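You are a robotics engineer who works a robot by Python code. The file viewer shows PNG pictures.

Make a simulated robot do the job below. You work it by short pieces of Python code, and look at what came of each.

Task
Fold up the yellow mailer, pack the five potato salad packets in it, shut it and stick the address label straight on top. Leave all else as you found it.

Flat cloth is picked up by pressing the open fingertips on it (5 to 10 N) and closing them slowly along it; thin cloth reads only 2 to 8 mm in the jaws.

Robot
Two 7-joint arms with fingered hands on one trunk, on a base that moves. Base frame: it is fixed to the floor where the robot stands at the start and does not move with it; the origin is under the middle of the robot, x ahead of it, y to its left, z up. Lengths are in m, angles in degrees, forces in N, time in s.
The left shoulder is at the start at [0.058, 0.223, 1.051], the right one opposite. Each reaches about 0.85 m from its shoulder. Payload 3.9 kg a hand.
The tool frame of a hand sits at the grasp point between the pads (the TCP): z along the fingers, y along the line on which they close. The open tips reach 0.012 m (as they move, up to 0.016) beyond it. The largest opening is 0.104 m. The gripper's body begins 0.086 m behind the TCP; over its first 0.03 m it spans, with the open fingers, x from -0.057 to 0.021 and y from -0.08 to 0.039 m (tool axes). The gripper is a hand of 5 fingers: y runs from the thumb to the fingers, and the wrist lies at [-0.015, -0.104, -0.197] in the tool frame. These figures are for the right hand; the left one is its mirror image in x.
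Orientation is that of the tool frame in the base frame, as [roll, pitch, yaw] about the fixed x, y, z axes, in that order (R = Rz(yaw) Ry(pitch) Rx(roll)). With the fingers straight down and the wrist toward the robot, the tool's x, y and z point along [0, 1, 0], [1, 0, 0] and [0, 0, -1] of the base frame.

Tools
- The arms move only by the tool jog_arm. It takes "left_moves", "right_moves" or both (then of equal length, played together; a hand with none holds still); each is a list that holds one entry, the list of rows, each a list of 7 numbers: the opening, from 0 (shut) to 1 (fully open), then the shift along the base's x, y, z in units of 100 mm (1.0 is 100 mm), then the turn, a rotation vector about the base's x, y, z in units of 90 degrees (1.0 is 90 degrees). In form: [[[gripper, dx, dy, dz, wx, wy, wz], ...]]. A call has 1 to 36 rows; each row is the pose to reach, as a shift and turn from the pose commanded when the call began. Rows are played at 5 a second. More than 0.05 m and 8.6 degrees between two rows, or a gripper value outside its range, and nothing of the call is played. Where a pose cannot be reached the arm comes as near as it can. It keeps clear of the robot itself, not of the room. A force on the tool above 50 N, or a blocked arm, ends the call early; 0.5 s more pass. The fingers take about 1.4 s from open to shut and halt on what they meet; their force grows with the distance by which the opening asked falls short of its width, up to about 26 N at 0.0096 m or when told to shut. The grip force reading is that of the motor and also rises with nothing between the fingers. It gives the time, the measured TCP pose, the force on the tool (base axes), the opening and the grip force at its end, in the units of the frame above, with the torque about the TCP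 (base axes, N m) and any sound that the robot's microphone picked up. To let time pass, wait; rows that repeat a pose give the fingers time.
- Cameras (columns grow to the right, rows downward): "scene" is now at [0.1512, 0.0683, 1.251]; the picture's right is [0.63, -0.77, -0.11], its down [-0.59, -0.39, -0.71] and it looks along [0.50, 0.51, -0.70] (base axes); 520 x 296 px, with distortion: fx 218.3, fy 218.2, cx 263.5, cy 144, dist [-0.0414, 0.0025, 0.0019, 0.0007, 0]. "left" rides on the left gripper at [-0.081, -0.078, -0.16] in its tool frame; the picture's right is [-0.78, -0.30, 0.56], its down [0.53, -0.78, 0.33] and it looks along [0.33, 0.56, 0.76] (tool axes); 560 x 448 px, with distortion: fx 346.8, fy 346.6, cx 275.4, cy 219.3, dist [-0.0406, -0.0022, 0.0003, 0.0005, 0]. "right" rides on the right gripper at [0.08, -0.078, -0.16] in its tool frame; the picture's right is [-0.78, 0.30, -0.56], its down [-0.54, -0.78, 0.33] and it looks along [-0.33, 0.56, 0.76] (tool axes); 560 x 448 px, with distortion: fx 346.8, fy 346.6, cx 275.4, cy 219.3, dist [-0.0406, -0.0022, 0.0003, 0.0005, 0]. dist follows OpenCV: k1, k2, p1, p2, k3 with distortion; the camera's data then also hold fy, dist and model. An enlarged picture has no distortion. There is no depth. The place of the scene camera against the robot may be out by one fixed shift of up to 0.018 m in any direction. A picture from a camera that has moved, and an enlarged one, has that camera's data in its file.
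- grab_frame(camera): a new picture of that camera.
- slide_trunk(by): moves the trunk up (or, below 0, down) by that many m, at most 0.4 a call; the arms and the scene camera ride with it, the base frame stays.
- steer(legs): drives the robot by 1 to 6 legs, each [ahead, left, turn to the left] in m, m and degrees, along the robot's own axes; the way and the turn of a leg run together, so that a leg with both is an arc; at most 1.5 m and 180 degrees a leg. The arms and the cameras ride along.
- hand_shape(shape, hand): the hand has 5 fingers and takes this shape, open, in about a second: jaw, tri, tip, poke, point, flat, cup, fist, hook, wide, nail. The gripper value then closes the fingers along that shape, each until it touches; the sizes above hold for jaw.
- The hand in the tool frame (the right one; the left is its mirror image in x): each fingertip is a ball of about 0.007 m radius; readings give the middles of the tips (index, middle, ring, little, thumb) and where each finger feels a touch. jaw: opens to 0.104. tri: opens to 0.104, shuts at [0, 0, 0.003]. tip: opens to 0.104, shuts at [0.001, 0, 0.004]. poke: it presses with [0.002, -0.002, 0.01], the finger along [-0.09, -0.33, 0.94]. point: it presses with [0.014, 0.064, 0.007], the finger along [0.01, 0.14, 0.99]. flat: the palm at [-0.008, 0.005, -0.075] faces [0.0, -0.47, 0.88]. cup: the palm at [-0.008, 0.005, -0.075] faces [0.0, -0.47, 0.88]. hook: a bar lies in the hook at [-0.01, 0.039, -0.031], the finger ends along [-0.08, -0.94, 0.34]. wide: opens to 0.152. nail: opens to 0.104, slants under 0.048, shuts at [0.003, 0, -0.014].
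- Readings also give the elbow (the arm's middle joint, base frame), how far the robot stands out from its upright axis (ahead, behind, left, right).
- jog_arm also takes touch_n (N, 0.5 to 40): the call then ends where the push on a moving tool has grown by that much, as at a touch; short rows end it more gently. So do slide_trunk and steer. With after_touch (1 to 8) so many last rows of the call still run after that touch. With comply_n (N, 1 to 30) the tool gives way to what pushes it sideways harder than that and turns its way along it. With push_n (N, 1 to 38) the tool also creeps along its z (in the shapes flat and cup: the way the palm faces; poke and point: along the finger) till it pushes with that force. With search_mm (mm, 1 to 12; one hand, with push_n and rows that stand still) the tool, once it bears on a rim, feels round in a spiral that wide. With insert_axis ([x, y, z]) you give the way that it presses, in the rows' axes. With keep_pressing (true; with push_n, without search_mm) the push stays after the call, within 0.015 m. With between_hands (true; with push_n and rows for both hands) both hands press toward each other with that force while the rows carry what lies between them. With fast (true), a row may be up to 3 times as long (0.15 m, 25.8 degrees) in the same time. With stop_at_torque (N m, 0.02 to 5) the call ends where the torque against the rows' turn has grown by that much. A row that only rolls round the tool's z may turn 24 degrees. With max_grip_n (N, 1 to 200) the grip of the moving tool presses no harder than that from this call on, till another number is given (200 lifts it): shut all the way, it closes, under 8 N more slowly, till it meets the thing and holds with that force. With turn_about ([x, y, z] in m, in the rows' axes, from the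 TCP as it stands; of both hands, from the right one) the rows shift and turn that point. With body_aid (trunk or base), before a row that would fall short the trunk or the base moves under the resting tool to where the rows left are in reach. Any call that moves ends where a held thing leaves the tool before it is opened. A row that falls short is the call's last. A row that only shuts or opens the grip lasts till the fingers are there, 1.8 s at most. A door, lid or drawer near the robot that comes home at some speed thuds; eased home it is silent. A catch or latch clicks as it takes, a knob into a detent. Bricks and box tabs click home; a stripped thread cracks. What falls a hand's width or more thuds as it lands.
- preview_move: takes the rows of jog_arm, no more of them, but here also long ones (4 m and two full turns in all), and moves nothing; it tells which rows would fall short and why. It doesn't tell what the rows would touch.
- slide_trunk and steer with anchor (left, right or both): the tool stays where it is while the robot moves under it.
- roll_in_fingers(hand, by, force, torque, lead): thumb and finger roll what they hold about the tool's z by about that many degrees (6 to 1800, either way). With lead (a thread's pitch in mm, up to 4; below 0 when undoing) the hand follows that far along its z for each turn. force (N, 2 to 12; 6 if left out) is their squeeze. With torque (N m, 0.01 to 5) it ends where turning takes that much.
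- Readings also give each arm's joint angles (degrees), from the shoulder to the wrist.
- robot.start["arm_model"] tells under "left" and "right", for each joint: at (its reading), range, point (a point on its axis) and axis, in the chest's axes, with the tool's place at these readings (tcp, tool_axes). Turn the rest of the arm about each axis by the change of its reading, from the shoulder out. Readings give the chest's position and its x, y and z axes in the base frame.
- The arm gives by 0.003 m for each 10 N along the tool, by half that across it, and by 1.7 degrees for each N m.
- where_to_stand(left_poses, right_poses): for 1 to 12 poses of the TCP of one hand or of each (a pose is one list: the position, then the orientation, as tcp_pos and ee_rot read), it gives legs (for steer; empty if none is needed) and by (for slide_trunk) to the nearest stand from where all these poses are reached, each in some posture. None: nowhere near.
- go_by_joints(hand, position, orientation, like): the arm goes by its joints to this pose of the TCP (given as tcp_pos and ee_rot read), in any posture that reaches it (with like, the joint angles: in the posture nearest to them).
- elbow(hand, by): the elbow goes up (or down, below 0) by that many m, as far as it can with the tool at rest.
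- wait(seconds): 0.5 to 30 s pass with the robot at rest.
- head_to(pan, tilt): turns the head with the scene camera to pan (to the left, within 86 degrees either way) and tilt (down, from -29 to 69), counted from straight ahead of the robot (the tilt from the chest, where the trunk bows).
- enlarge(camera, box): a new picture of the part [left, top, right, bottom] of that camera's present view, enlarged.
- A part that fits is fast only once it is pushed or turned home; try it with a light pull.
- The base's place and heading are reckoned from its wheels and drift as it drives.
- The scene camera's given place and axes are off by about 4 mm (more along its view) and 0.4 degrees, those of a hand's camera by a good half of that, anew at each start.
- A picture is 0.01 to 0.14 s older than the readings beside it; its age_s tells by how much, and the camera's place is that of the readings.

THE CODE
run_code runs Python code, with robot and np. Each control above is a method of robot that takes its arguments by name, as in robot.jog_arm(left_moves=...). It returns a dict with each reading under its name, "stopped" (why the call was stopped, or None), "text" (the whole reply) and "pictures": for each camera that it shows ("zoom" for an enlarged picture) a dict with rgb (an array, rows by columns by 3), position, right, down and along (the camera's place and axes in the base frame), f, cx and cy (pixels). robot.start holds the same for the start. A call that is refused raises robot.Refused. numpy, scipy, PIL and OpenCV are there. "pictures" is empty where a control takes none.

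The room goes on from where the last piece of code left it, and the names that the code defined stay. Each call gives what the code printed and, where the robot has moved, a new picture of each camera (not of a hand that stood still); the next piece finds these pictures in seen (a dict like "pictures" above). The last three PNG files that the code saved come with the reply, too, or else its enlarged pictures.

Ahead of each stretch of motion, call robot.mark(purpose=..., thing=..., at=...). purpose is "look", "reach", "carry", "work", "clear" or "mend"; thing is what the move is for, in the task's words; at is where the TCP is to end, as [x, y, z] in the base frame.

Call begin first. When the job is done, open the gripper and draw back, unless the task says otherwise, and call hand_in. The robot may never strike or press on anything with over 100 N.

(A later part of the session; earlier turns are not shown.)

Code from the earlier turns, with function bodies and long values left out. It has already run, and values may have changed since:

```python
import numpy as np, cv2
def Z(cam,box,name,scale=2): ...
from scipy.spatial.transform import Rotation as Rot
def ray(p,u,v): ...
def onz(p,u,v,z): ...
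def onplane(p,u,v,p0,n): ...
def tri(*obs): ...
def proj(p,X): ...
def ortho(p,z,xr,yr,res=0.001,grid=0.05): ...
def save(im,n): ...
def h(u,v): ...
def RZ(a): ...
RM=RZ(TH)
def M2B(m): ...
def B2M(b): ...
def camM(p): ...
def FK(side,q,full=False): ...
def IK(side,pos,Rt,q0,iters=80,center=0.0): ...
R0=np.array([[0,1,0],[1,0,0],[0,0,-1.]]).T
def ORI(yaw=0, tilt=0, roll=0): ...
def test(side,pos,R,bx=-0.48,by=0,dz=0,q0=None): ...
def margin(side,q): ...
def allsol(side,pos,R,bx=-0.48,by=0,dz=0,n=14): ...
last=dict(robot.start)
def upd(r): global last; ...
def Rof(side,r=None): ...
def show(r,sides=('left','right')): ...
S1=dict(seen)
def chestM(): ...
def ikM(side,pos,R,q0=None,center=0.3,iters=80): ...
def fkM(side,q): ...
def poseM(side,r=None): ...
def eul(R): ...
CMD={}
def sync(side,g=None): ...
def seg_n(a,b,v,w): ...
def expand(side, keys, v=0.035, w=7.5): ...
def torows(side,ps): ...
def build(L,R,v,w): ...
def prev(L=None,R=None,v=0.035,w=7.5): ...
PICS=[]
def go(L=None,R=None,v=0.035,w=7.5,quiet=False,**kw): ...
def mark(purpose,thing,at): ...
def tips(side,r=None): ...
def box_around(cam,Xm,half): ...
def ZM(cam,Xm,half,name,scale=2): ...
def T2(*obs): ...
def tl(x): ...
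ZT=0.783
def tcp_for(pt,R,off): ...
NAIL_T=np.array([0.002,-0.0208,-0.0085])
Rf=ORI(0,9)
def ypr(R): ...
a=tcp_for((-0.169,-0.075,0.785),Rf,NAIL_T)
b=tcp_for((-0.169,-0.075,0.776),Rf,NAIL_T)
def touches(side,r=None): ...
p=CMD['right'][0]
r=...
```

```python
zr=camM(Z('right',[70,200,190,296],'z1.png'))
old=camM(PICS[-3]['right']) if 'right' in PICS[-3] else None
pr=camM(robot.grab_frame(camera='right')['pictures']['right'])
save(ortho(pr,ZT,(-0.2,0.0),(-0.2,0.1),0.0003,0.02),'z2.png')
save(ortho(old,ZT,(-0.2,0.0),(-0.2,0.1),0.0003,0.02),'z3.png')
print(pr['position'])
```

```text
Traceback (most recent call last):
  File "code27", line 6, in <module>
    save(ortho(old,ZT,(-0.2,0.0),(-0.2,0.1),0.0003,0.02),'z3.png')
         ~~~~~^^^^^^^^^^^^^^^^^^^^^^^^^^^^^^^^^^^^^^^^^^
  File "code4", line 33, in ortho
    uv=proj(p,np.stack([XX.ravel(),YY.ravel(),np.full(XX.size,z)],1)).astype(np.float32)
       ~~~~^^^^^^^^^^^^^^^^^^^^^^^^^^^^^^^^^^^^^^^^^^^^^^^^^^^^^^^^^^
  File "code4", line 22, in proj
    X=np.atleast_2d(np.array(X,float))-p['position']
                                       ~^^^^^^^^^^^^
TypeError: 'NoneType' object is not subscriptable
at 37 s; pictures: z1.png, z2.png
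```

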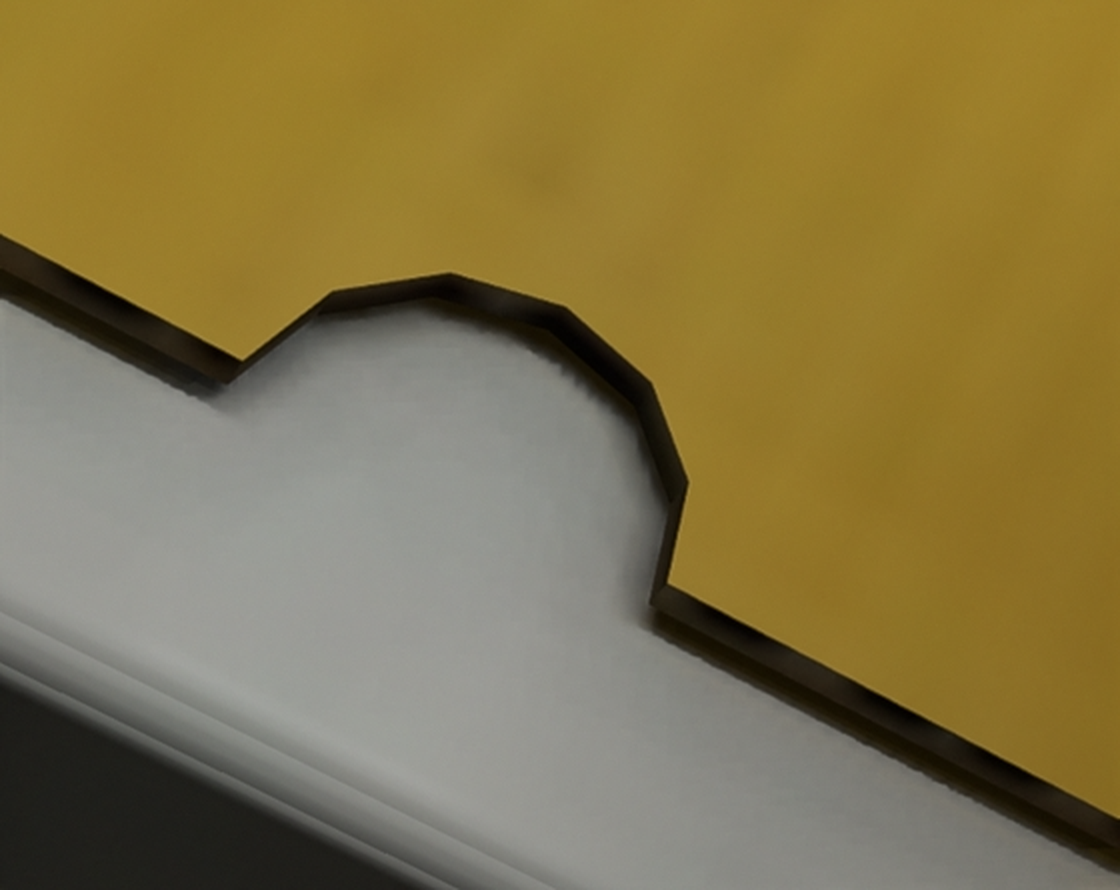

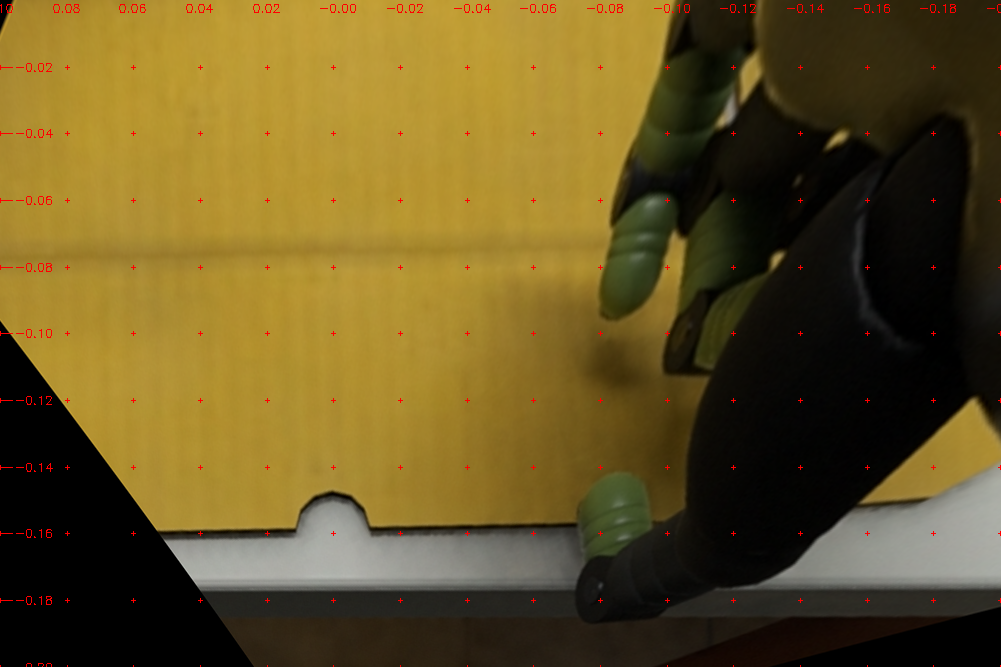

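```python
sync('left')
p=CMD['left'][0]
mark('work','slide the yellow mailer to the table edge',p+[-0.045,0,0])
r=go(L=[(p+[-0.045,0,0],None,None,6)],push_n=9,keep_pressing=True)
pr=camM(robot.grab_frame(camera='right')['pictures']['right'])
save(ortho(pr,ZT,(-0.24,0.06),(-0.2,0.15),0.0004,0.02),'z2.png')
```

```text
t 38.7 stopped None
left M [-0.016   0.0587  0.7931] F [4.  0.1 9.7] open 0.0812 grip 0.0 q [51.2, 27.3, -55.5, 84.5, 75.4, -66.9, -40.3]
  > left_still pressing with: 9
  > left_touch: [[-0.0015, 0.0529, 0.0104], -, -, -, [-0.0032, -0.0558, 0.0102]]
  > left joints allow a turn about the tool's z of: [130.0, -140.0]
at 39 s; pictures: scene, left, z2.png
```

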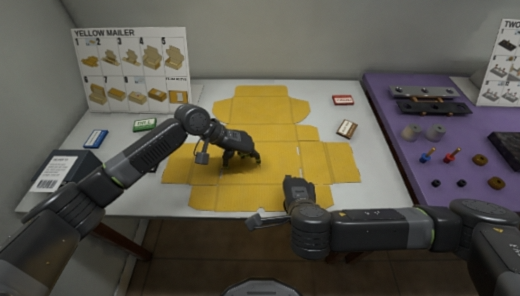

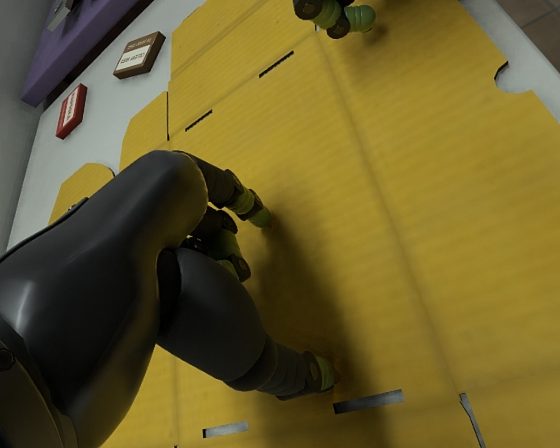

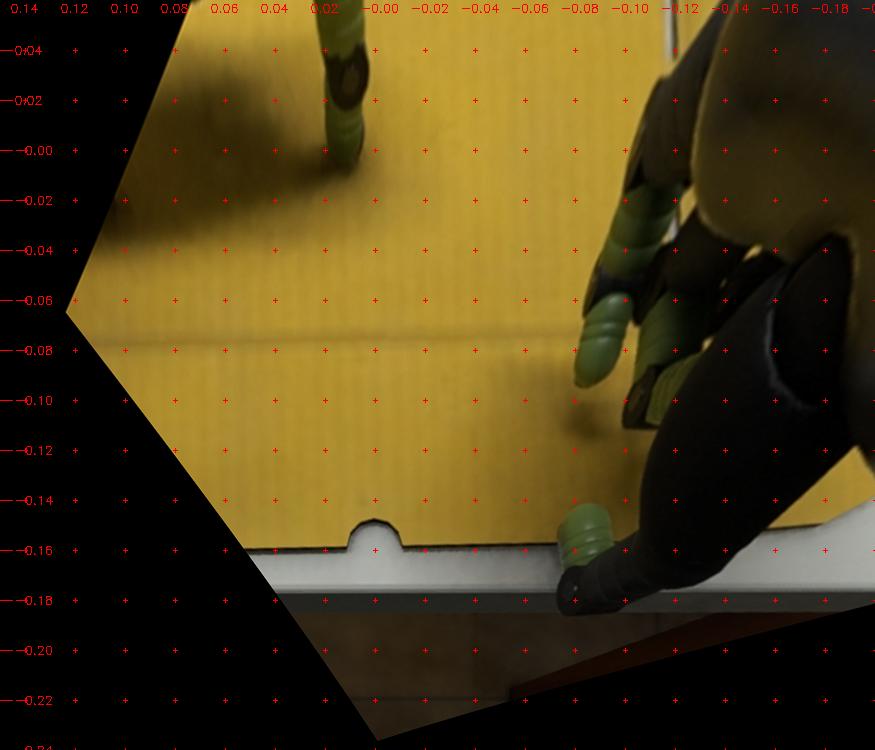

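```python
sync('left')
PT={'left':np.array([-0.014,0.064,0.0]),'right':np.array([0.014,0.064,0.0])}
Rh=ORI(-80,22)
a=tcp_for((0.03,0.03,0.84),Rh,PT['left'])
mark('mend','hold the yellow mailer with a finger pad',a)
r=go(L=[(CMD['left'][0]+[0.01,0.005,0.02],None,None,1),(a,Rh,None,4)])
r=upd(robot.hand_shape(shape='point',hand='left'));show(r,['left']);sync('left',1.0)
print(r['left_fingertips']);print(tips('left').round(4))
zb=ZM('scene',poseM('left')[0]+[0,0.03,0.04],60,'z2.png')
```

```text
off left [-0.002  -0.0006 -0.0029] 0.7
t 40.2 stopped None
left M [0.0315 0.0903 0.8131] F [-1.   0.8  3.2] open 0.0802 grip 0.2 q [46.0, 27.7, -40.8, 70.4, 98.1, -64.6, -68.2]
  > left_touch: [-, -, -, -, [-0.0054, -0.0556, 0.0099]]
  > left joints allow a turn about the tool's z of: [100.0, -230.0]
t 41.8 stopped None
left M [0.0319 0.0894 0.8094] F [-0.2  1.1  0.3] open 0.0001 grip 0.0 q [45.8, 27.7, -40.9, 70.4, 98.0, -64.5, -68.4]
[[-0.014, 0.067, -0.0024], [0.0095, -0.0075, -0.0517], [0.0247, -0.0115, -0.0565], [0.0378, -0.0114, -0.061], [-0.02, 0.0334, -0.0273]]
[[0.0291 0.0267 0.8368]
 [0.037  0.1171 0.8544]
 [0.051  0.1252 0.8573]
 [0.0637 0.1291 0.8614]
 [0.0162 0.0656 0.8474]]
at 42 s; pictures: scene, left, z2.png
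```

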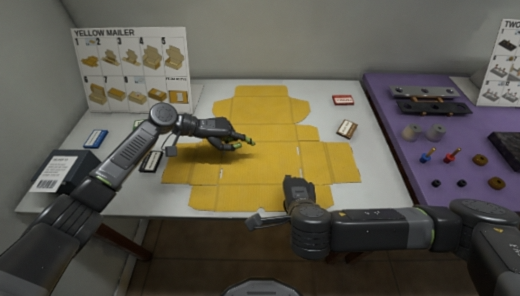

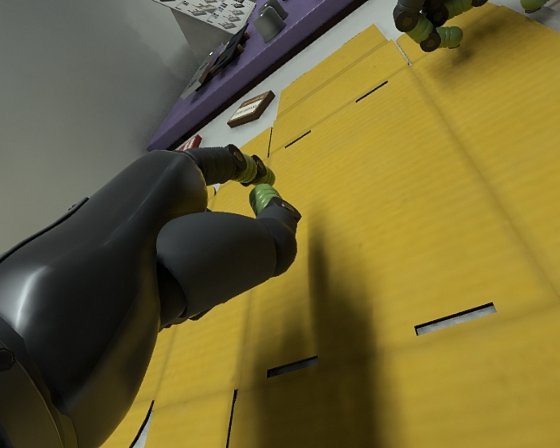

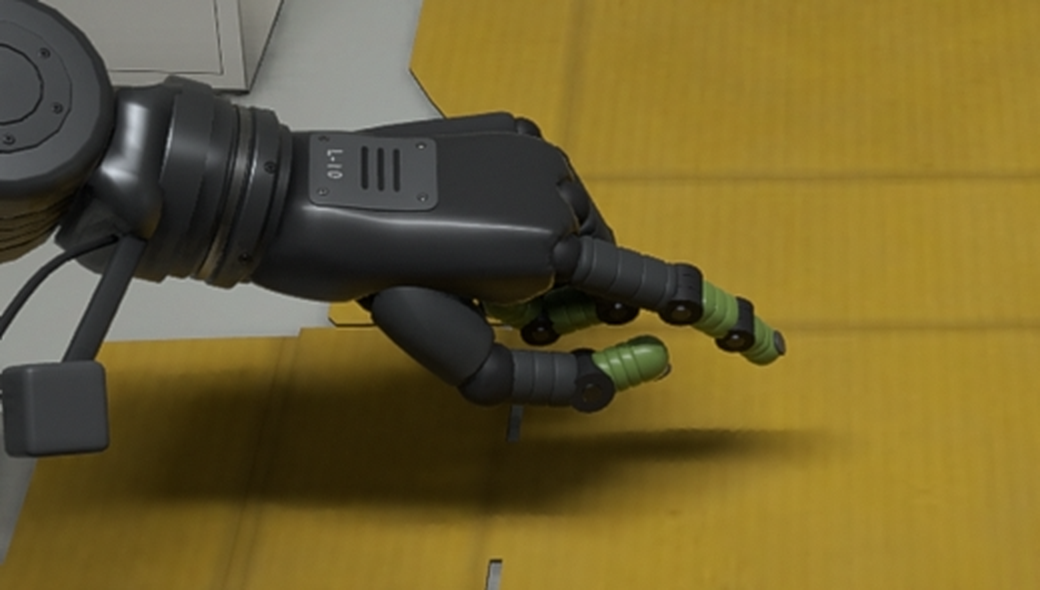

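```python
PT={'left':np.array([-0.014,0.066,-0.002]),'right':np.array([0.014,0.066,-0.002])}
Rh=ORI(-80,15)
a=tcp_for((0.03,0.03,0.798),Rh,PT['left']);b=tcp_for((0.03,0.03,0.783),Rh,PT['left'])
mark('reach','bottom panel of the yellow mailer',b+[0,0,0.006])
r=go(L=[(a,Rh,1.0,3)])
if not r['stopped']:
    r=go(L=[(b,Rh,1.0,4)],touch_n=5);print(tips('left')[0].round(4),touches('left'))
    p=CMD['left'][0]
    mark('work','slide the yellow mailer to the table edge',p+[-0.045,0,0])
    r=go(L=[(p,None,None,1),(p+[-0.045,0,0],None,None,6)],push_n=6,keep_pressing=True);print(tips('left')[0].round(4),touches('left'))
pr=camM(robot.grab_frame(camera='right')['pictures']['right'])
save(ortho(pr,ZT,(-0.24,0.06),(-0.2,0.15),0.0004,0.02),'z2.png')
```

```text
off left [-0.0009  0.0028  0.0016] 0.3
t 43.0 stopped None
left M [0.0319 0.0975 0.7806] F [-0.3 -0.9 -0.2] open 0.0001 grip 0.1 q [47.3, 26.7, -44.5, 67.9, 92.6, -64.7, -67.0]
  > left joints allow a turn about the tool's z of: [60.0, -170.0]
t 44.6 stopped stopped in row 4 (left hand): the force on the tool changed by as much as was asked; the commanded pose now lies on the row's line, as far along as the tool got
left M [0.0321 0.0963 0.771 ] F [0.8 0.3 3.3] open 0.0001 grip 0.0 q [46.5, 26.0, -44.1, 66.3, 93.0, -64.2, -69.0]
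  > left_touch: [[-0.0146, 0.0614, 0.0046], -, -, -, -]
  > left joints allow a turn about the tool's z of: [60.0, -190.0]
  > stopped in row 4 (left hand): the force on the tool changed by as much as was asked; the commanded pose now lies on the row's line, as far along as the tool got
[0.029  0.0339 0.7877] [[0.0282, 0.0343, 0.783], None, None, None, None]
t 46.5 stopped None
left M [-0.0119  0.0944  0.77  ] F [1.9 0.1 6.5] open 0.0001 grip 0.1 q [39.9, 31.3, -43.6, 79.4, 91.1, -60.8, -63.0]
  > left_still pressing with: 6
  > left_touch: [[-0.0134, 0.0623, 0.0041], -, -, -, -]
  > left joints allow a turn about the tool's z of: [120.0, -160.0]
[-0.0146  0.0328  0.7885] [[-0.0142, 0.0319, 0.7832], None, None, None, None]
at 47 s; pictures: scene, left, z2.png
```

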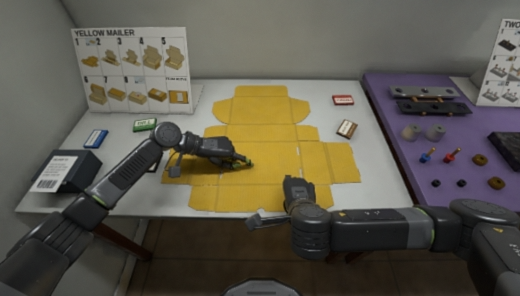

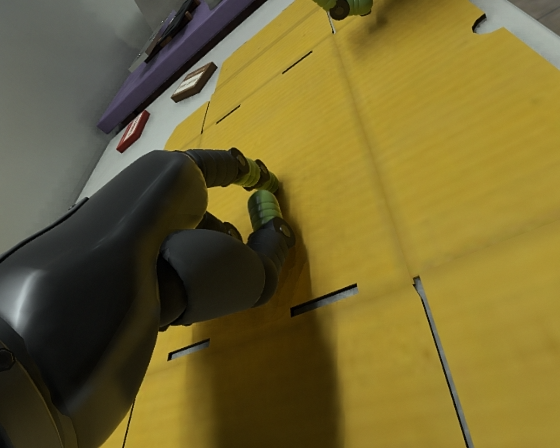

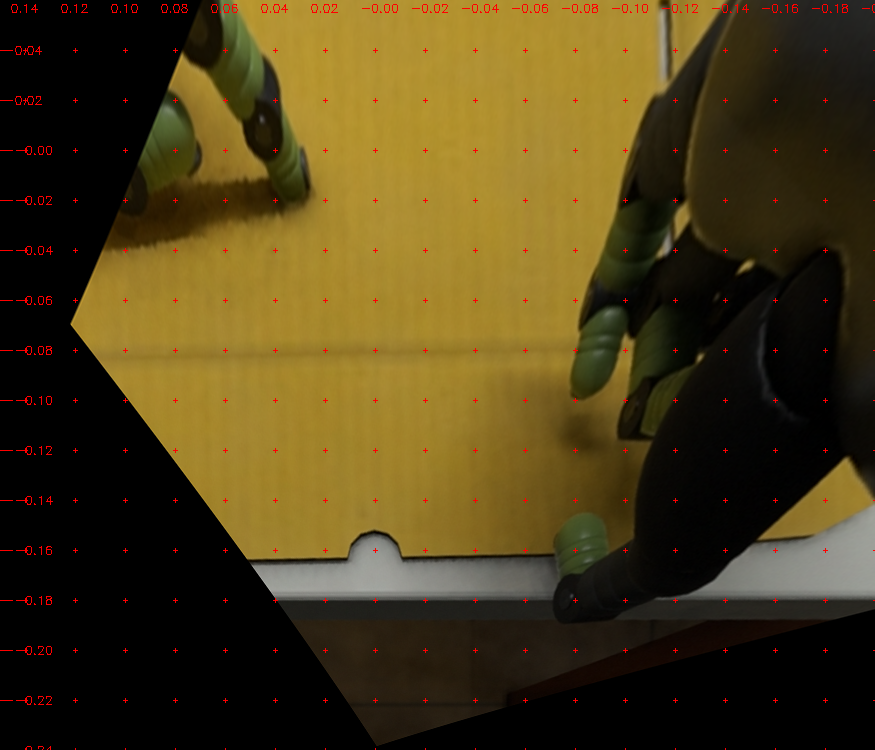

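```python
print(last['text'])
zr=ZM('right',tips('left')[0]+[0,0.01,0.01],47,'z1.png')
zb=ZM('scene',tips('left')[0]+[0,0.02,0.01],44,'z2.png')
```

```text
time: 46.5
left_tcp_pos: [0.5785, 0.3028, 0.77]
left_ee_rot: [164.1, 0.2, 35.5]
left_contact_force: [1.7, 0.9, 6.5]
left_still pressing with: 6
left_moment: [-0.32, -0.15, 0.17]
left_opening: 0.0001
left_grasp_force: 0.1
left_shape: point
left_fingertips: [[-0.0137, 0.0629, -0.0013], [0.01, -0.0066, -0.0574], [0.0245, -0.0097, -0.0631], [0.0369, -0.0101, -0.0682], [-0.0169, 0.0299, -0.0274]]
left_touch: [[-0.0134, 0.0623, 0.0041], -, -, -, -]
left_joint angles: [39.9, 31.3, -43.6, 79.4, 91.1, -60.8, -63.0]
left_elbow: [0.1983, 0.4418, 0.94]
right_tcp_pos: [0.5405, 0.0971, 0.7889]
right_ee_rot: [170.8, 0.1, 115.5]
right_contact_force: [-0.3, -0.7, -0.9]
right_moment: [0.01, 0.02, 0.02]
right_opening: 0.0381
right_grasp_force: 0.0
right_shape: nail
right_fingertips: [[0.0006, 0.0268, -0.0133], [-0.0087, -0.0034, -0.0472], [-0.0261, -0.0074, -0.0551], [-0.0373, -0.0078, -0.0614], [0.0018, -0.0271, -0.0162]]
right_joint angles: [49.8, 35.0, -89.5, 128.2, 1.0, -93.4, 89.8]
right_elbow: [0.5509, -0.2471, 0.9675]
left joints allow a turn about the tool's z of: [120.0, -160.0]
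trunk travel left (down, up): [-0.275, 0.116]
robot x, y, heading: [0.1703, 0.0074, 25.8]
stands out: [0.554, 0.381, 0.462, 0.456]
chest position: [0.1606, 0.0004, 1.1605]
chest axes: [[0.9004, 0.4321, -0.0508], [-0.4326, 0.9016, -0.0002], [0.0457, 0.0221, 0.9987]]
head pan, tilt: [0.1, 48.0]
at 47 s; pictures: z1.png, z2.png
```

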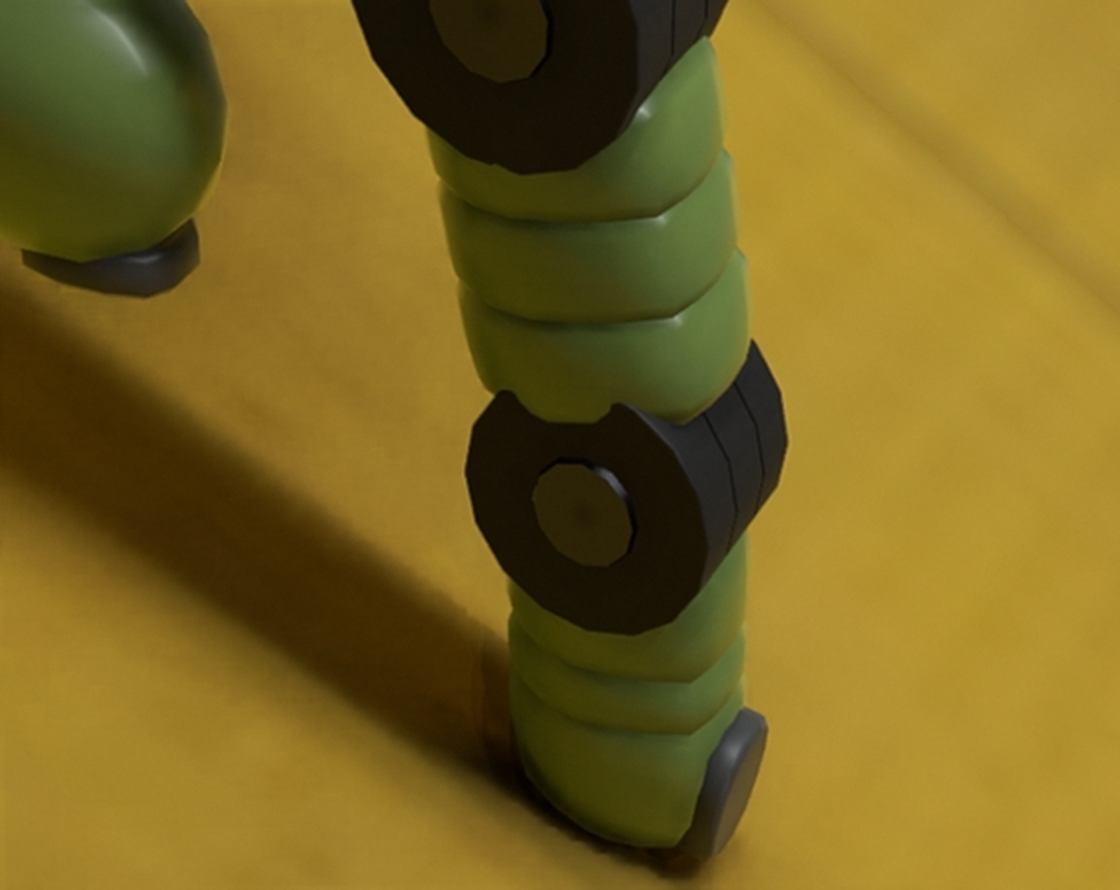

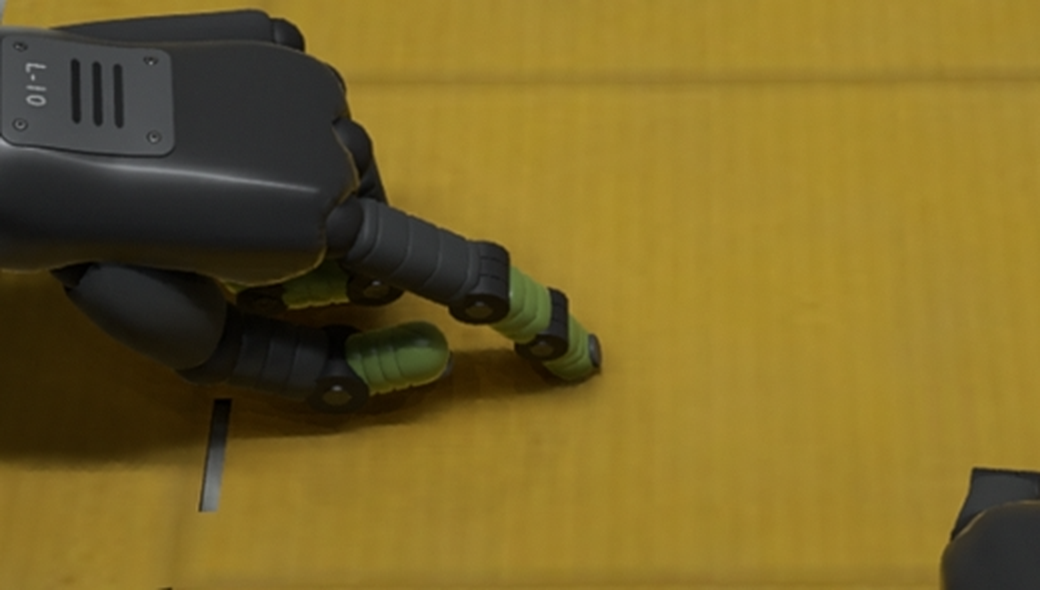

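```python
A_,B_=0.0818,0.125
def rot_about(P,p0,ax,deg):
    R=Rot.from_rotvec(np.array(ax,float)*np.radians(deg)).as_matrix();return (P-p0)@R.T+p0
def P3(l): return np.array([[x,y,0] for x,y in l],float)
BOX=dict(x=0.0,y=0.003,yaw=0.0,z=0.783,pitch=0.0,roll=0.0,F=0,B=0,eFL=0,eFR=0,eBL=0,eBR=0,sL=0,sR=0,iL=0,iR=0,lid=0,dL=0,dR=0,tuck=0)
HZ=-0.0015
def model(b=None,**kw):
    b=dict(b or BOX);b.update(kw);out={}
    hp=lambda x,y:np.array([x,y,HZ])
    out['bottom']=P3([(A_,B_),(A_,-B_),(-A_,-B_),(-A_,B_)])
    fF=lambda P:rot_about(P,hp(-A_,0),(0,1,0),b['F'])
    fB=lambda P:rot_about(P,hp(A_,0),(0,-1,0),b['B'])
    fLid=lambda P:fB(rot_about(P,hp(0.164,0),(0,-1,0),b['lid']))
    out['front']=fF(P3([(-A_,.1235),(-.1638,.1235),(-.1638,.011),(-.153,0),(-.1638,-.011),(-.1638,-.1235),(-A_,-.1235)]))
    out['back']=fB(P3([(A_,.1235),(.164,.1235),(.164,-.1235),(A_,-.1235)]))
    out['lid']=fLid(P3([(.164,.1165),(.325,.1165),(.325,-.1165),(.164,-.1165)]))
    out['tuck']=fLid(rot_about(P3([(.325,.111),(.385,.111),(.398,.105),(.403,.092),(.403,-.092),(.398,-.105),(.385,-.111),(.325,-.111)]),hp(.325,0),(0,-1,0),b['tuck']))
    for s,n in((1,'L'),(-1,'R')):
        ear=[(.0845,.1235),(.0855,.198),(.088,.2005),(.146,.2005),(.1585,.177),(.162,.1235)]
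        out['eF'+n]=fF(rot_about(P3([(-x,s*y) for x,y in ear]),hp(0,s*.1235),(s,0,0),b['eF'+n]))
        out['eB'+n]=fB(rot_about(P3([(x,s*y) for x,y in ear]),hp(0,s*.1235),(s,0,0),b['eB'+n]))
        out['d'+n]=fLid(rot_about(P3([(x,s*y) for x,y in[(.166,.1165),(.168,.130),(.178,.148),(.200,.169),(.233,.1895),(.291,.1895),(.317,.1165)]]),hp(0,s*.1165),(s,0,0),b['d'+n]))
        fS=lambda P:rot_about(P,hp(0,s*B_),(s,0,0),b['s'+n])
        fT=lambda P:fS(rot_about(P,hp(0,s*.2105),(s,0,0),b['i'+n]/2))
        fI=lambda P:fT(rot_about(P,hp(0,s*.2172),(s,0,0),b['i'+n]/2))
        out['s'+n]=fS(P3([(.0828,s*B_),(.0828,s*.2105),(-.0828,s*.2105),(-.0828,s*B_)]))
        out['t'+n]=fT(P3([(.078,s*.2105),(.078,s*.2172),(-.078,s*.2172),(-.078,s*.2105)]))
        out['i'+n]=fI(P3([(x,s*y) for x,y in[(.078,.2172),(.0752,.2973),(.059,.2973),(.057,.300),(.029,.300),(.027,.2973),(-.027,.2973),(-.029,.300),(-.057,.300),(-.059,.2973),(-.0752,.2973),(-.078,.2172)]]))
        for k,sx in(('F',-1),('B',1)): out['slot'+k+n]=P3([(sx*.0265,s*.1195),(sx*.060,s*.1195),(sx*.060,s*.124),(sx*.0265,s*.124)])
    R=Rot.from_euler('xyz',[b['roll'],b['pitch'],b['yaw']],degrees=True).as_matrix()
    return {k:v@R.T+[b['x'],b['y'],b['z']] for k,v in out.items()}
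def overlay(p,name=None,scale=2,b=None,pts=None,**kw):
    im=cv2.resize(p['rgb'],None,fx=scale,fy=scale,interpolation=cv2.INTER_CUBIC)
    for k,P in model(b,**kw).items():
        Q=np.concatenate([np.linspace(P[i],P[(i+1)%len(P)],8) for i in range(len(P))])
        uv=(proj(p,Q)+0.5)*scale-0.5
        for i in range(len(uv)-1):
            if np.abs(uv[i:i+2]).max()<4000: cv2.line(im,tuple((uv[i]*16).astype(int).tolist()),tuple((uv[i+1]*16).astype(int).tolist()),(255,0,255),1,cv2.LINE_AA,4)
    if pts is not None:
        for u in (proj(p,pts)+0.5)*scale-0.5:
            if np.abs(u).max()<4000: cv2.drawMarker(im,tuple(u.round().astype(int).tolist()),(0,255,255),cv2.MARKER_CROSS,9,1)
    if name: save(im,name)
    return im
zs=camM(Z('scene',[150,78,372,222],'z1.png'))
print(zs['position'])
overlay(camM(S1['right']),'z2.png')
```

```text
[-3.96975537e-01  5.94119694e-04  1.35000000e+00]
at 47 s; pictures: z1.png, z2.png
```

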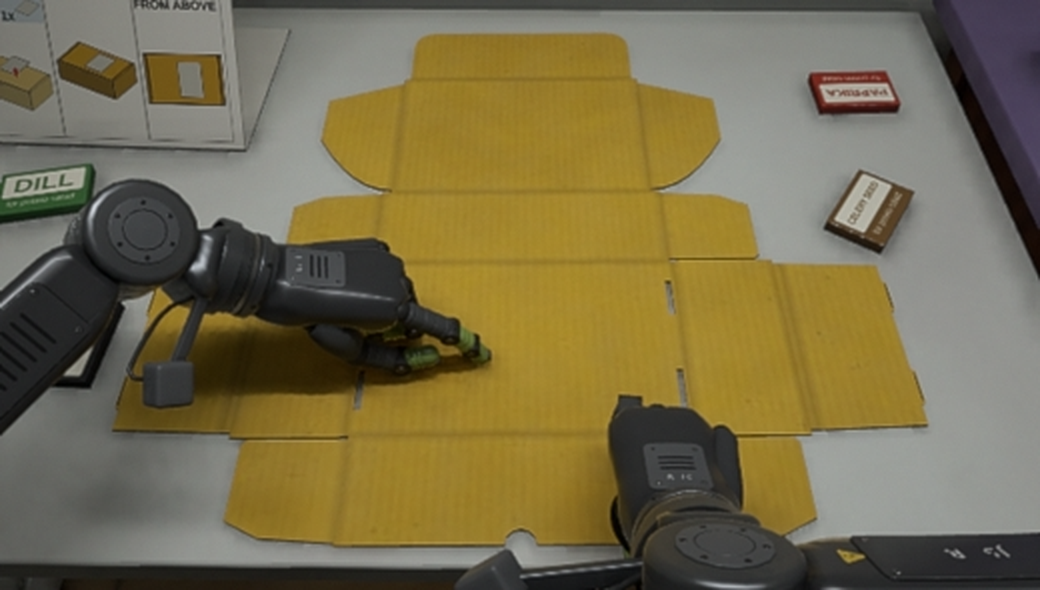

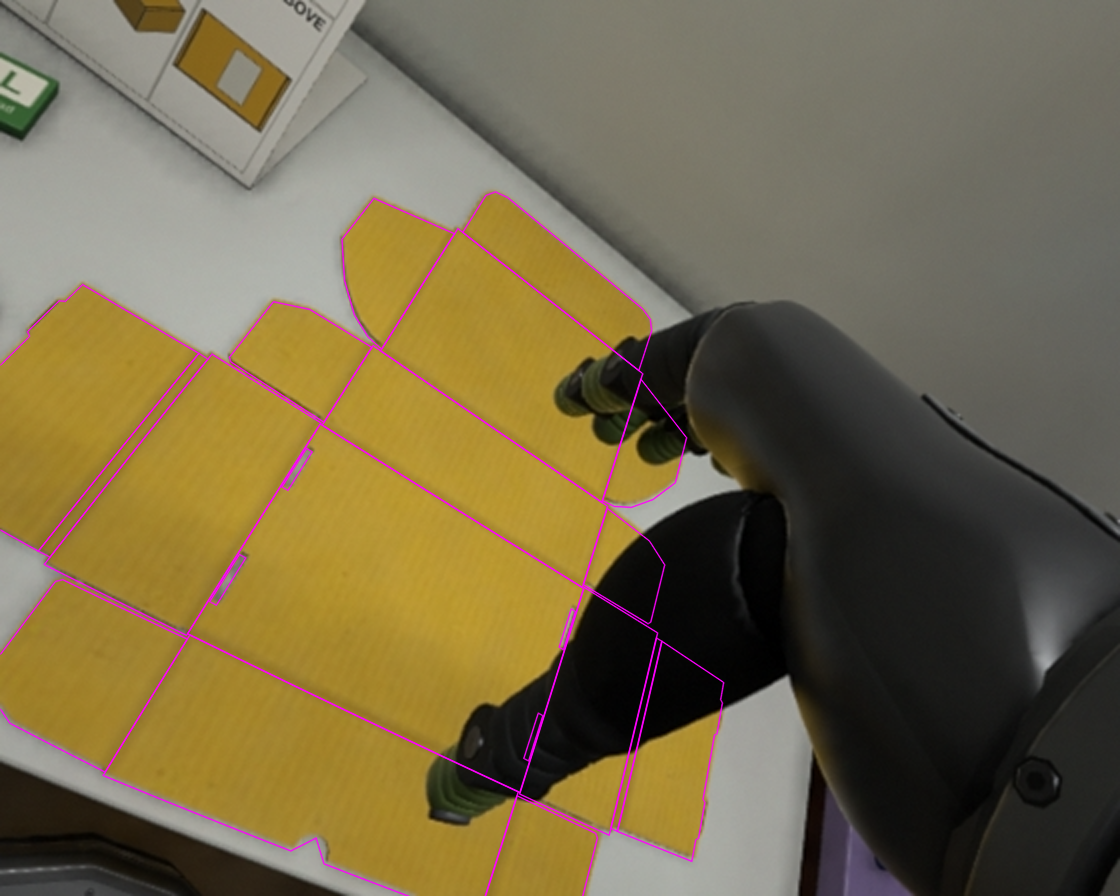

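```python
from scipy.optimize import least_squares
def G(cam): return camM(robot.grab_frame(camera=cam)['pictures'][cam])
pl_,pr_=G('left'),G('right')
overlay(pl_,'z1.png',x=0.002,y=0.002,yaw=1.2);overlay(pr_,'z2.png',x=0.002,y=0.002,yaw=1.2)
picks=[((113,429),(-.0752,.2973)),((928,426),(-.0752,-.2973)),((877,266),(.0752,-.2973)),((224,520),(-.146,.2005)),((817,518),(-.146,-.2005)),((329,100),(.291,.1895)),((713,98),(.291,-.1895)),((294,206),(.146,.2005)),((748,204),(.146,-.2005)),((772,261),(.0828,-.2105)),((230,437),(-.0828,.2105)),((811,434),(-.0828,-.2105))]
def corr(p,v):
    q=dict(p);A=np.array([p['right'],p['down'],p['along']]).T
    A2=A@Rot.from_rotvec(v[3:6]).as_matrix();q['position']=p['position']+v[:3]
    q['right'],q['down'],q['along']=A2.T;return q
def res(v):
    R=RZ(np.radians(1.2));X=np.array([[*b,0] for a,b in picks])@R.T+[0.002,0.002,ZT]
    return np.r_[(proj(corr(zs,v),X)-np.array([h(*a) for a,b in picks])).ravel(),v[:3]/0.015*0.5,v[3:]/0.007*0.5]
s=least_squares(res,np.zeros(6));print(s.x.round(4),np.degrees(s.x[3:]).round(2),s.fun.round(1))
SC=s.x
print(proj(corr(zs,SC),tips('left')[0])*2)
```

```text
[ 0.0073 -0.0112  0.0019 -0.0004 -0.003  -0.0066] [-0.02 -0.17 -0.38] [-0.5 -0.2  0.2 -0.5 -0.3  0.   0.3  0.4 -0.3  0.   0.6 -0.4 -0.1  0.2
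  0.6  0.1 -0.3  0.4 -0.4 -0.8 -0.2  0.2  0.5  0.4  0.2 -0.4  0.1 -0.
 -0.2 -0.5]
[[480.14123968 354.22775878]]
at 47 s; pictures: z1.png, z2.png
```

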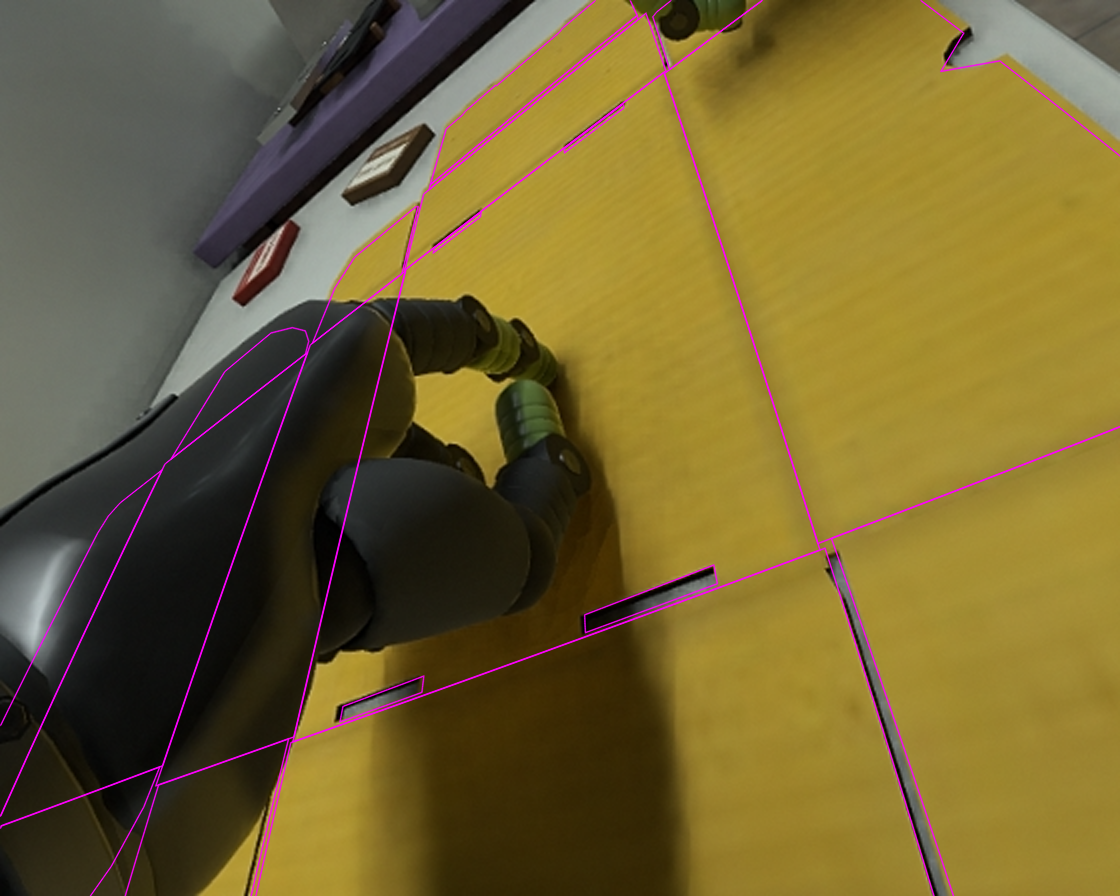

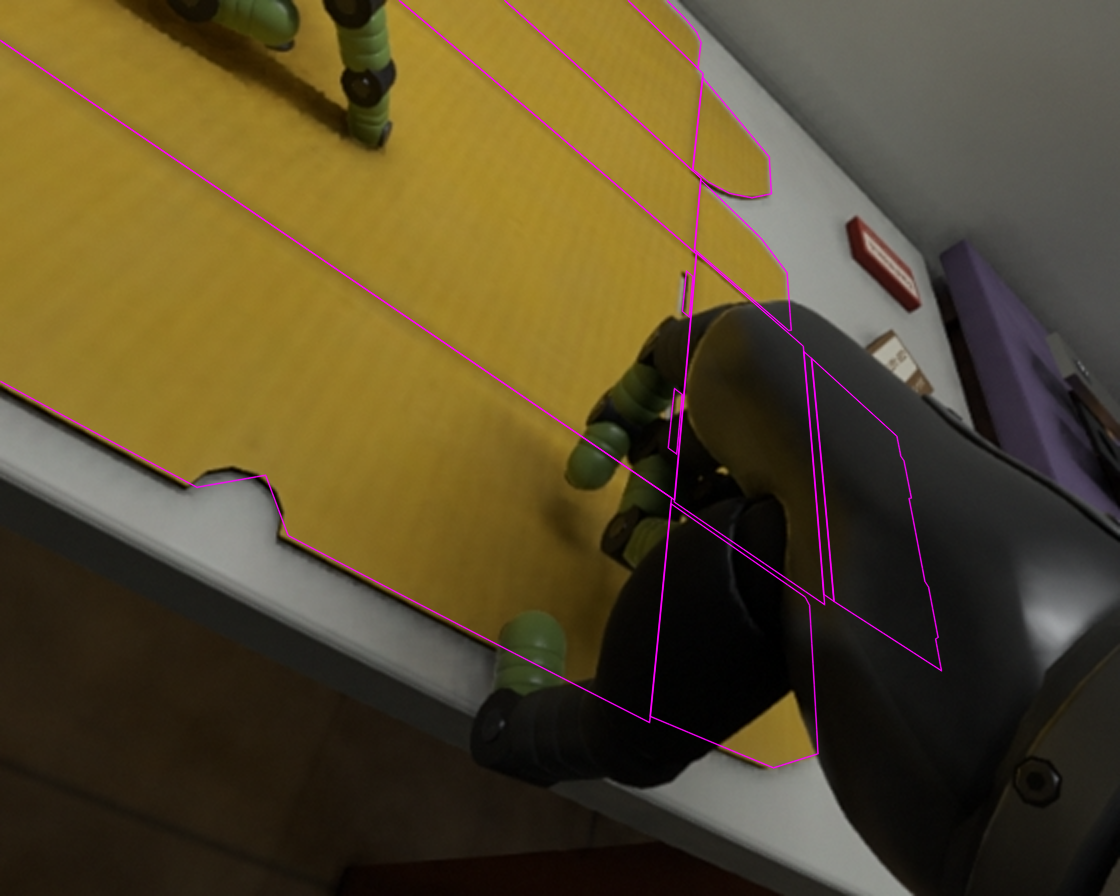

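```python
BOX.update(x=0.002,y=0.002,yaw=1.2,F=1.5)
def G(cam):
    p=camM(robot.grab_frame(camera=cam)['pictures'][cam]);return corr(p,SC) if cam=='scene' else p
def ZB(cam,box,name,scale=2):
    p=camM(Z(cam,box,name,scale));return corr(p,SC) if cam=='scene' else p
def ZM(cam,Xm,half,name,scale=2):
    p=G(cam);u,v=proj(p,Xm)[0];H,W=p['rgb'].shape[:2];hh=half*H/W
    u=np.clip(u,half,W-half);v=np.clip(v,hh,H-hh)
    return ZB(cam,[int(u-half),int(v-hh),int(u+half),int(v+hh)],name,scale)
sync('left');sync('right')
Rl=ORI(-45,8);Rr=ORI(30,-6);IR=np.array([0,0.049,0.004])
la=tcp_for((0.088,0.237,0.797),Rl,PT['left']);ra=tcp_for((0.098,-0.226,0.799),Rr,IR)
l0=CMD['left'][0];r0=CMD['right'][0]
Lk=[(l0+[0.005,0.01,0.025],None,None,2),(la+[-0.015,-0.02,0.025],Rl,None,6),(la,Rl,None,2)]
Rk=[(r0+[0.015,-0.01,0.03],None,0.45,2),(ra+[-0.02,0.01,0.025],Rr,0.8,6),(ra,Rr,0.8,2)]
prev(L=Lk,R=Rk)
mark('reach','rear edges of the yellow mailer side panels',ra)
r=go(L=Lk,R=Rk)
print(tips('left')[[0,4]].round(4),tips('right')[[0,4]].round(4))
overlay(ZB('scene',[150,78,372,222],'z1.png'),'z1.png',pts=[tips('left')[0],tips('right')[0]])
```

```text
10 rows: every row is in reach
left fingertips at the last pose, as now bent (base frame): [[0.604, 0.475, 0.79], [0.54, 0.524, 0.837], [0.542, 0.54, 0.843], [0.546, 0.551, 0.846], [0.569, 0.485, 0.812]]
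right fingertips at the last pose, as now bent (base frame): [[0.802, 0.044, 0.818], [0.794, 0.016, 0.855], [0.806, 0.005, 0.864], [0.816, -0.002, 0.87], [0.77, 0.001, 0.826]]
  off left [-0.0013  0.0014 -0.0039] 1.0
  off right [-0.0016  0.0016  0.0005] 0.2
t 49.1 stopped None
left M [0.0506 0.2943 0.7819] F [-0.1  0.8 -0.8] open 0.0001 grip 0.1 q [39.4, 45.7, -36.5, 76.5, 81.9, -54.1, -41.0]
right M [ 0.0546 -0.2485  0.8086] F [0.4 0.1 0.7] open 0.0807 grip 0.1 q [70.9, 49.9, -82.4, 84.5, 73.1, -48.3, 7.1]
  > left joints allow a turn about the tool's z of: [70.0, -200.0]
  > right joints allow a turn about the tool's z of: [160.0, -80.0]
[[0.085  0.2395 0.79  ]
 [0.0571 0.2638 0.8128]] [[ 0.0964 -0.2236  0.7999]
 [ 0.011  -0.2728  0.8104]]
at 49 s; pictures: scene, right, left, z1.png
```

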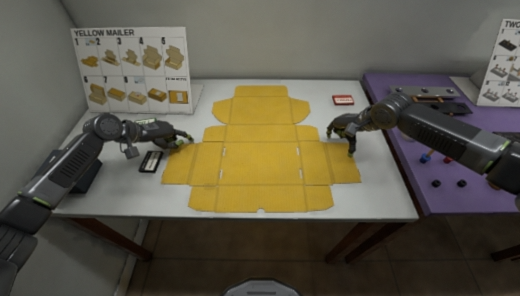

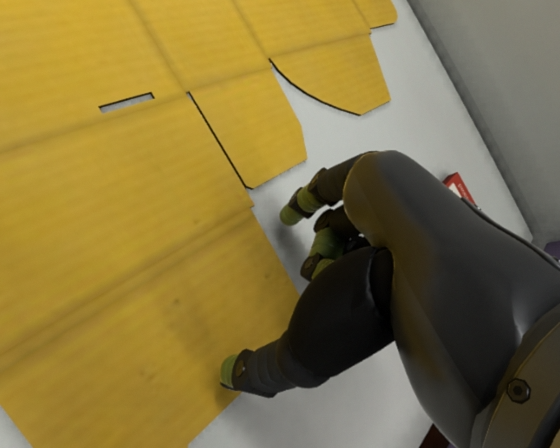

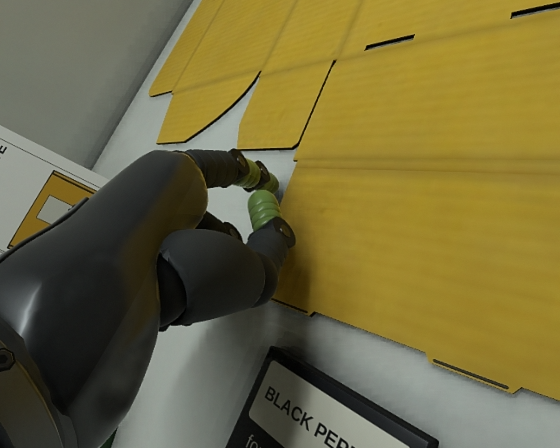

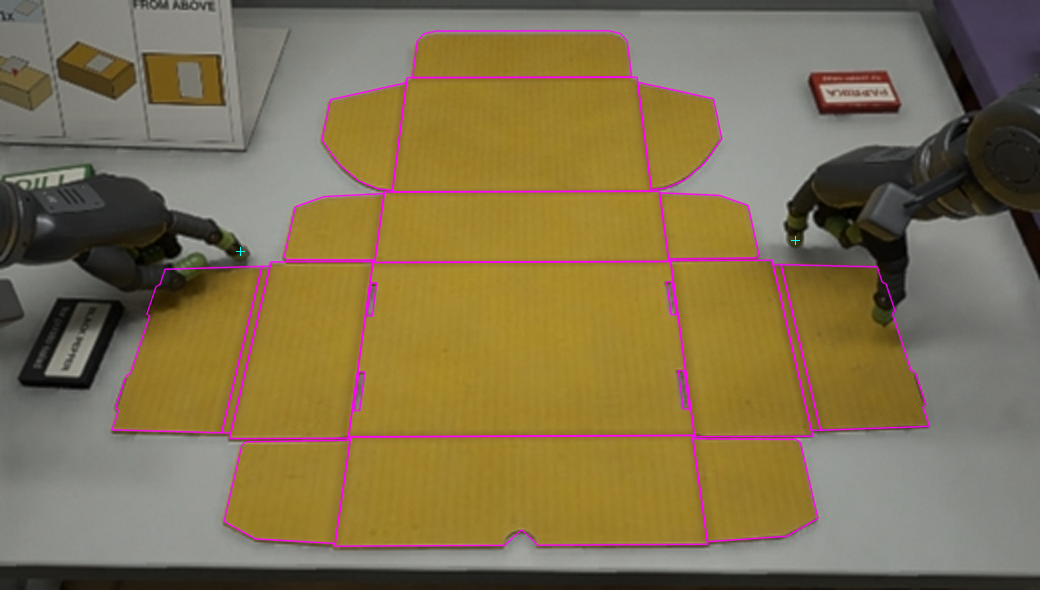

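```python
def go(L=None,R=None,v=0.035,w=7.5,quiet=False,**kw):
    P,a=build(L,R,v,w)
    r=upd(robot.jog_arm(**a,**kw))
    for s in P:
        p,Rm=poseM(s)
        if r['stopped'] or 'push_n' in kw or 'comply_n' in kw: CMD[s]=[p,Rm,P[s][-1][2]]
        else:
            CMD[s]=list(P[s][-1]);e=p-CMD[s][0];ea=np.degrees(Rot.from_matrix(Rm@CMD[s][1].T).magnitude())
            if np.linalg.norm(e)>0.002 or ea>0.8:
                print('  off',s,e.round(4),round(ea,1))
                if np.linalg.norm(r[s+'_contact_force'])<1.5 and 'short' not in r['text']: CMD[s]=[p,Rm,P[s][-1][2]]
    if not quiet: show(r,list(P))
    return r
def show(r,sides=('left','right')):
    print('t',r['time'],'stopped',r['stopped'])
    for s in sides:
        print(s,'M',B2M(r[s+'_tcp_pos']).round(4),[float(x) for x in ypr(poseM(s,r)[1])],'F',(np.array(r[s+'_contact_force'])@RM).round(1),'open',r[s+'_opening'],'grip',r[s+'_grasp_force'],'q',np.round(r.get(s+'_joint angles')).astype(int).tolist())
        T=tips(s,r);print('   index',T[0].round(4),'thumb',T[4].round(4))
    for s in('left','right'):
        t=touches(s,r)
        if t: print('   touch',s,t)
    for l in r['text'].split('\n'):
        k=l.split(':')[0]
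        if k not in robot.start and 'joints allow' not in k and '_touch' not in k and not l.startswith('stopped'): print('  >',l)
sync('left');sync('right')
tl_,tr_=tips('left')[0],tips('right')[0];l0=CMD['left'][0];r0=CMD['right'][0]
dl=lambda x:l0+np.array([x,0.238,0.7868])-tl_
dr=lambda x:r0+np.array([x,-0.226,0.7885])-tr_
mark('work','slide the yellow mailer to the table edge',dr(0.0415))
r=go(L=[(dl(0.086),None,None,2),(dl(0.082),None,None,1),(dl(0.041),None,None,6)],R=[(dr(0.097),None,None,2),(dr(0.091),None,None,1),(dr(0.0415),None,None,6)])
overlay(ZB('scene',[150,88,372,232],'z1.png'),'z1.png',pts=[tips('left')[0],tips('right')[0]],x=-0.042,y=0.002,yaw=0)
```

```text
t 51.4 stopped None
left M [0.0075 0.2938 0.778 ] [-45.4, 7.2, -0.1] F [0.8 0.4 1.6] open 0.0962 grip 0.0 q [32, 52, -36, 87, 82, -50, -36]
   index [0.042  0.239  0.7862] thumb [0.014  0.2633 0.809 ]
right M [ 0.0011 -0.2513  0.7985] [29.9, -5.5, 0.0] F [1.3 0.4 4.3] open 0.0852 grip 0.0 q [68, 57, -84, 97, 66, -46, 16]
   index [ 0.0438 -0.2263  0.7905] thumb [-0.0425 -0.2755  0.8   ]
   touch left [[0.0386, 0.2397, 0.7822], None, None, None, None]
   touch right [[0.0473, -0.2217, 0.7831], None, None, None, None]
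at 51 s; pictures: scene, right, left, z1.png
```

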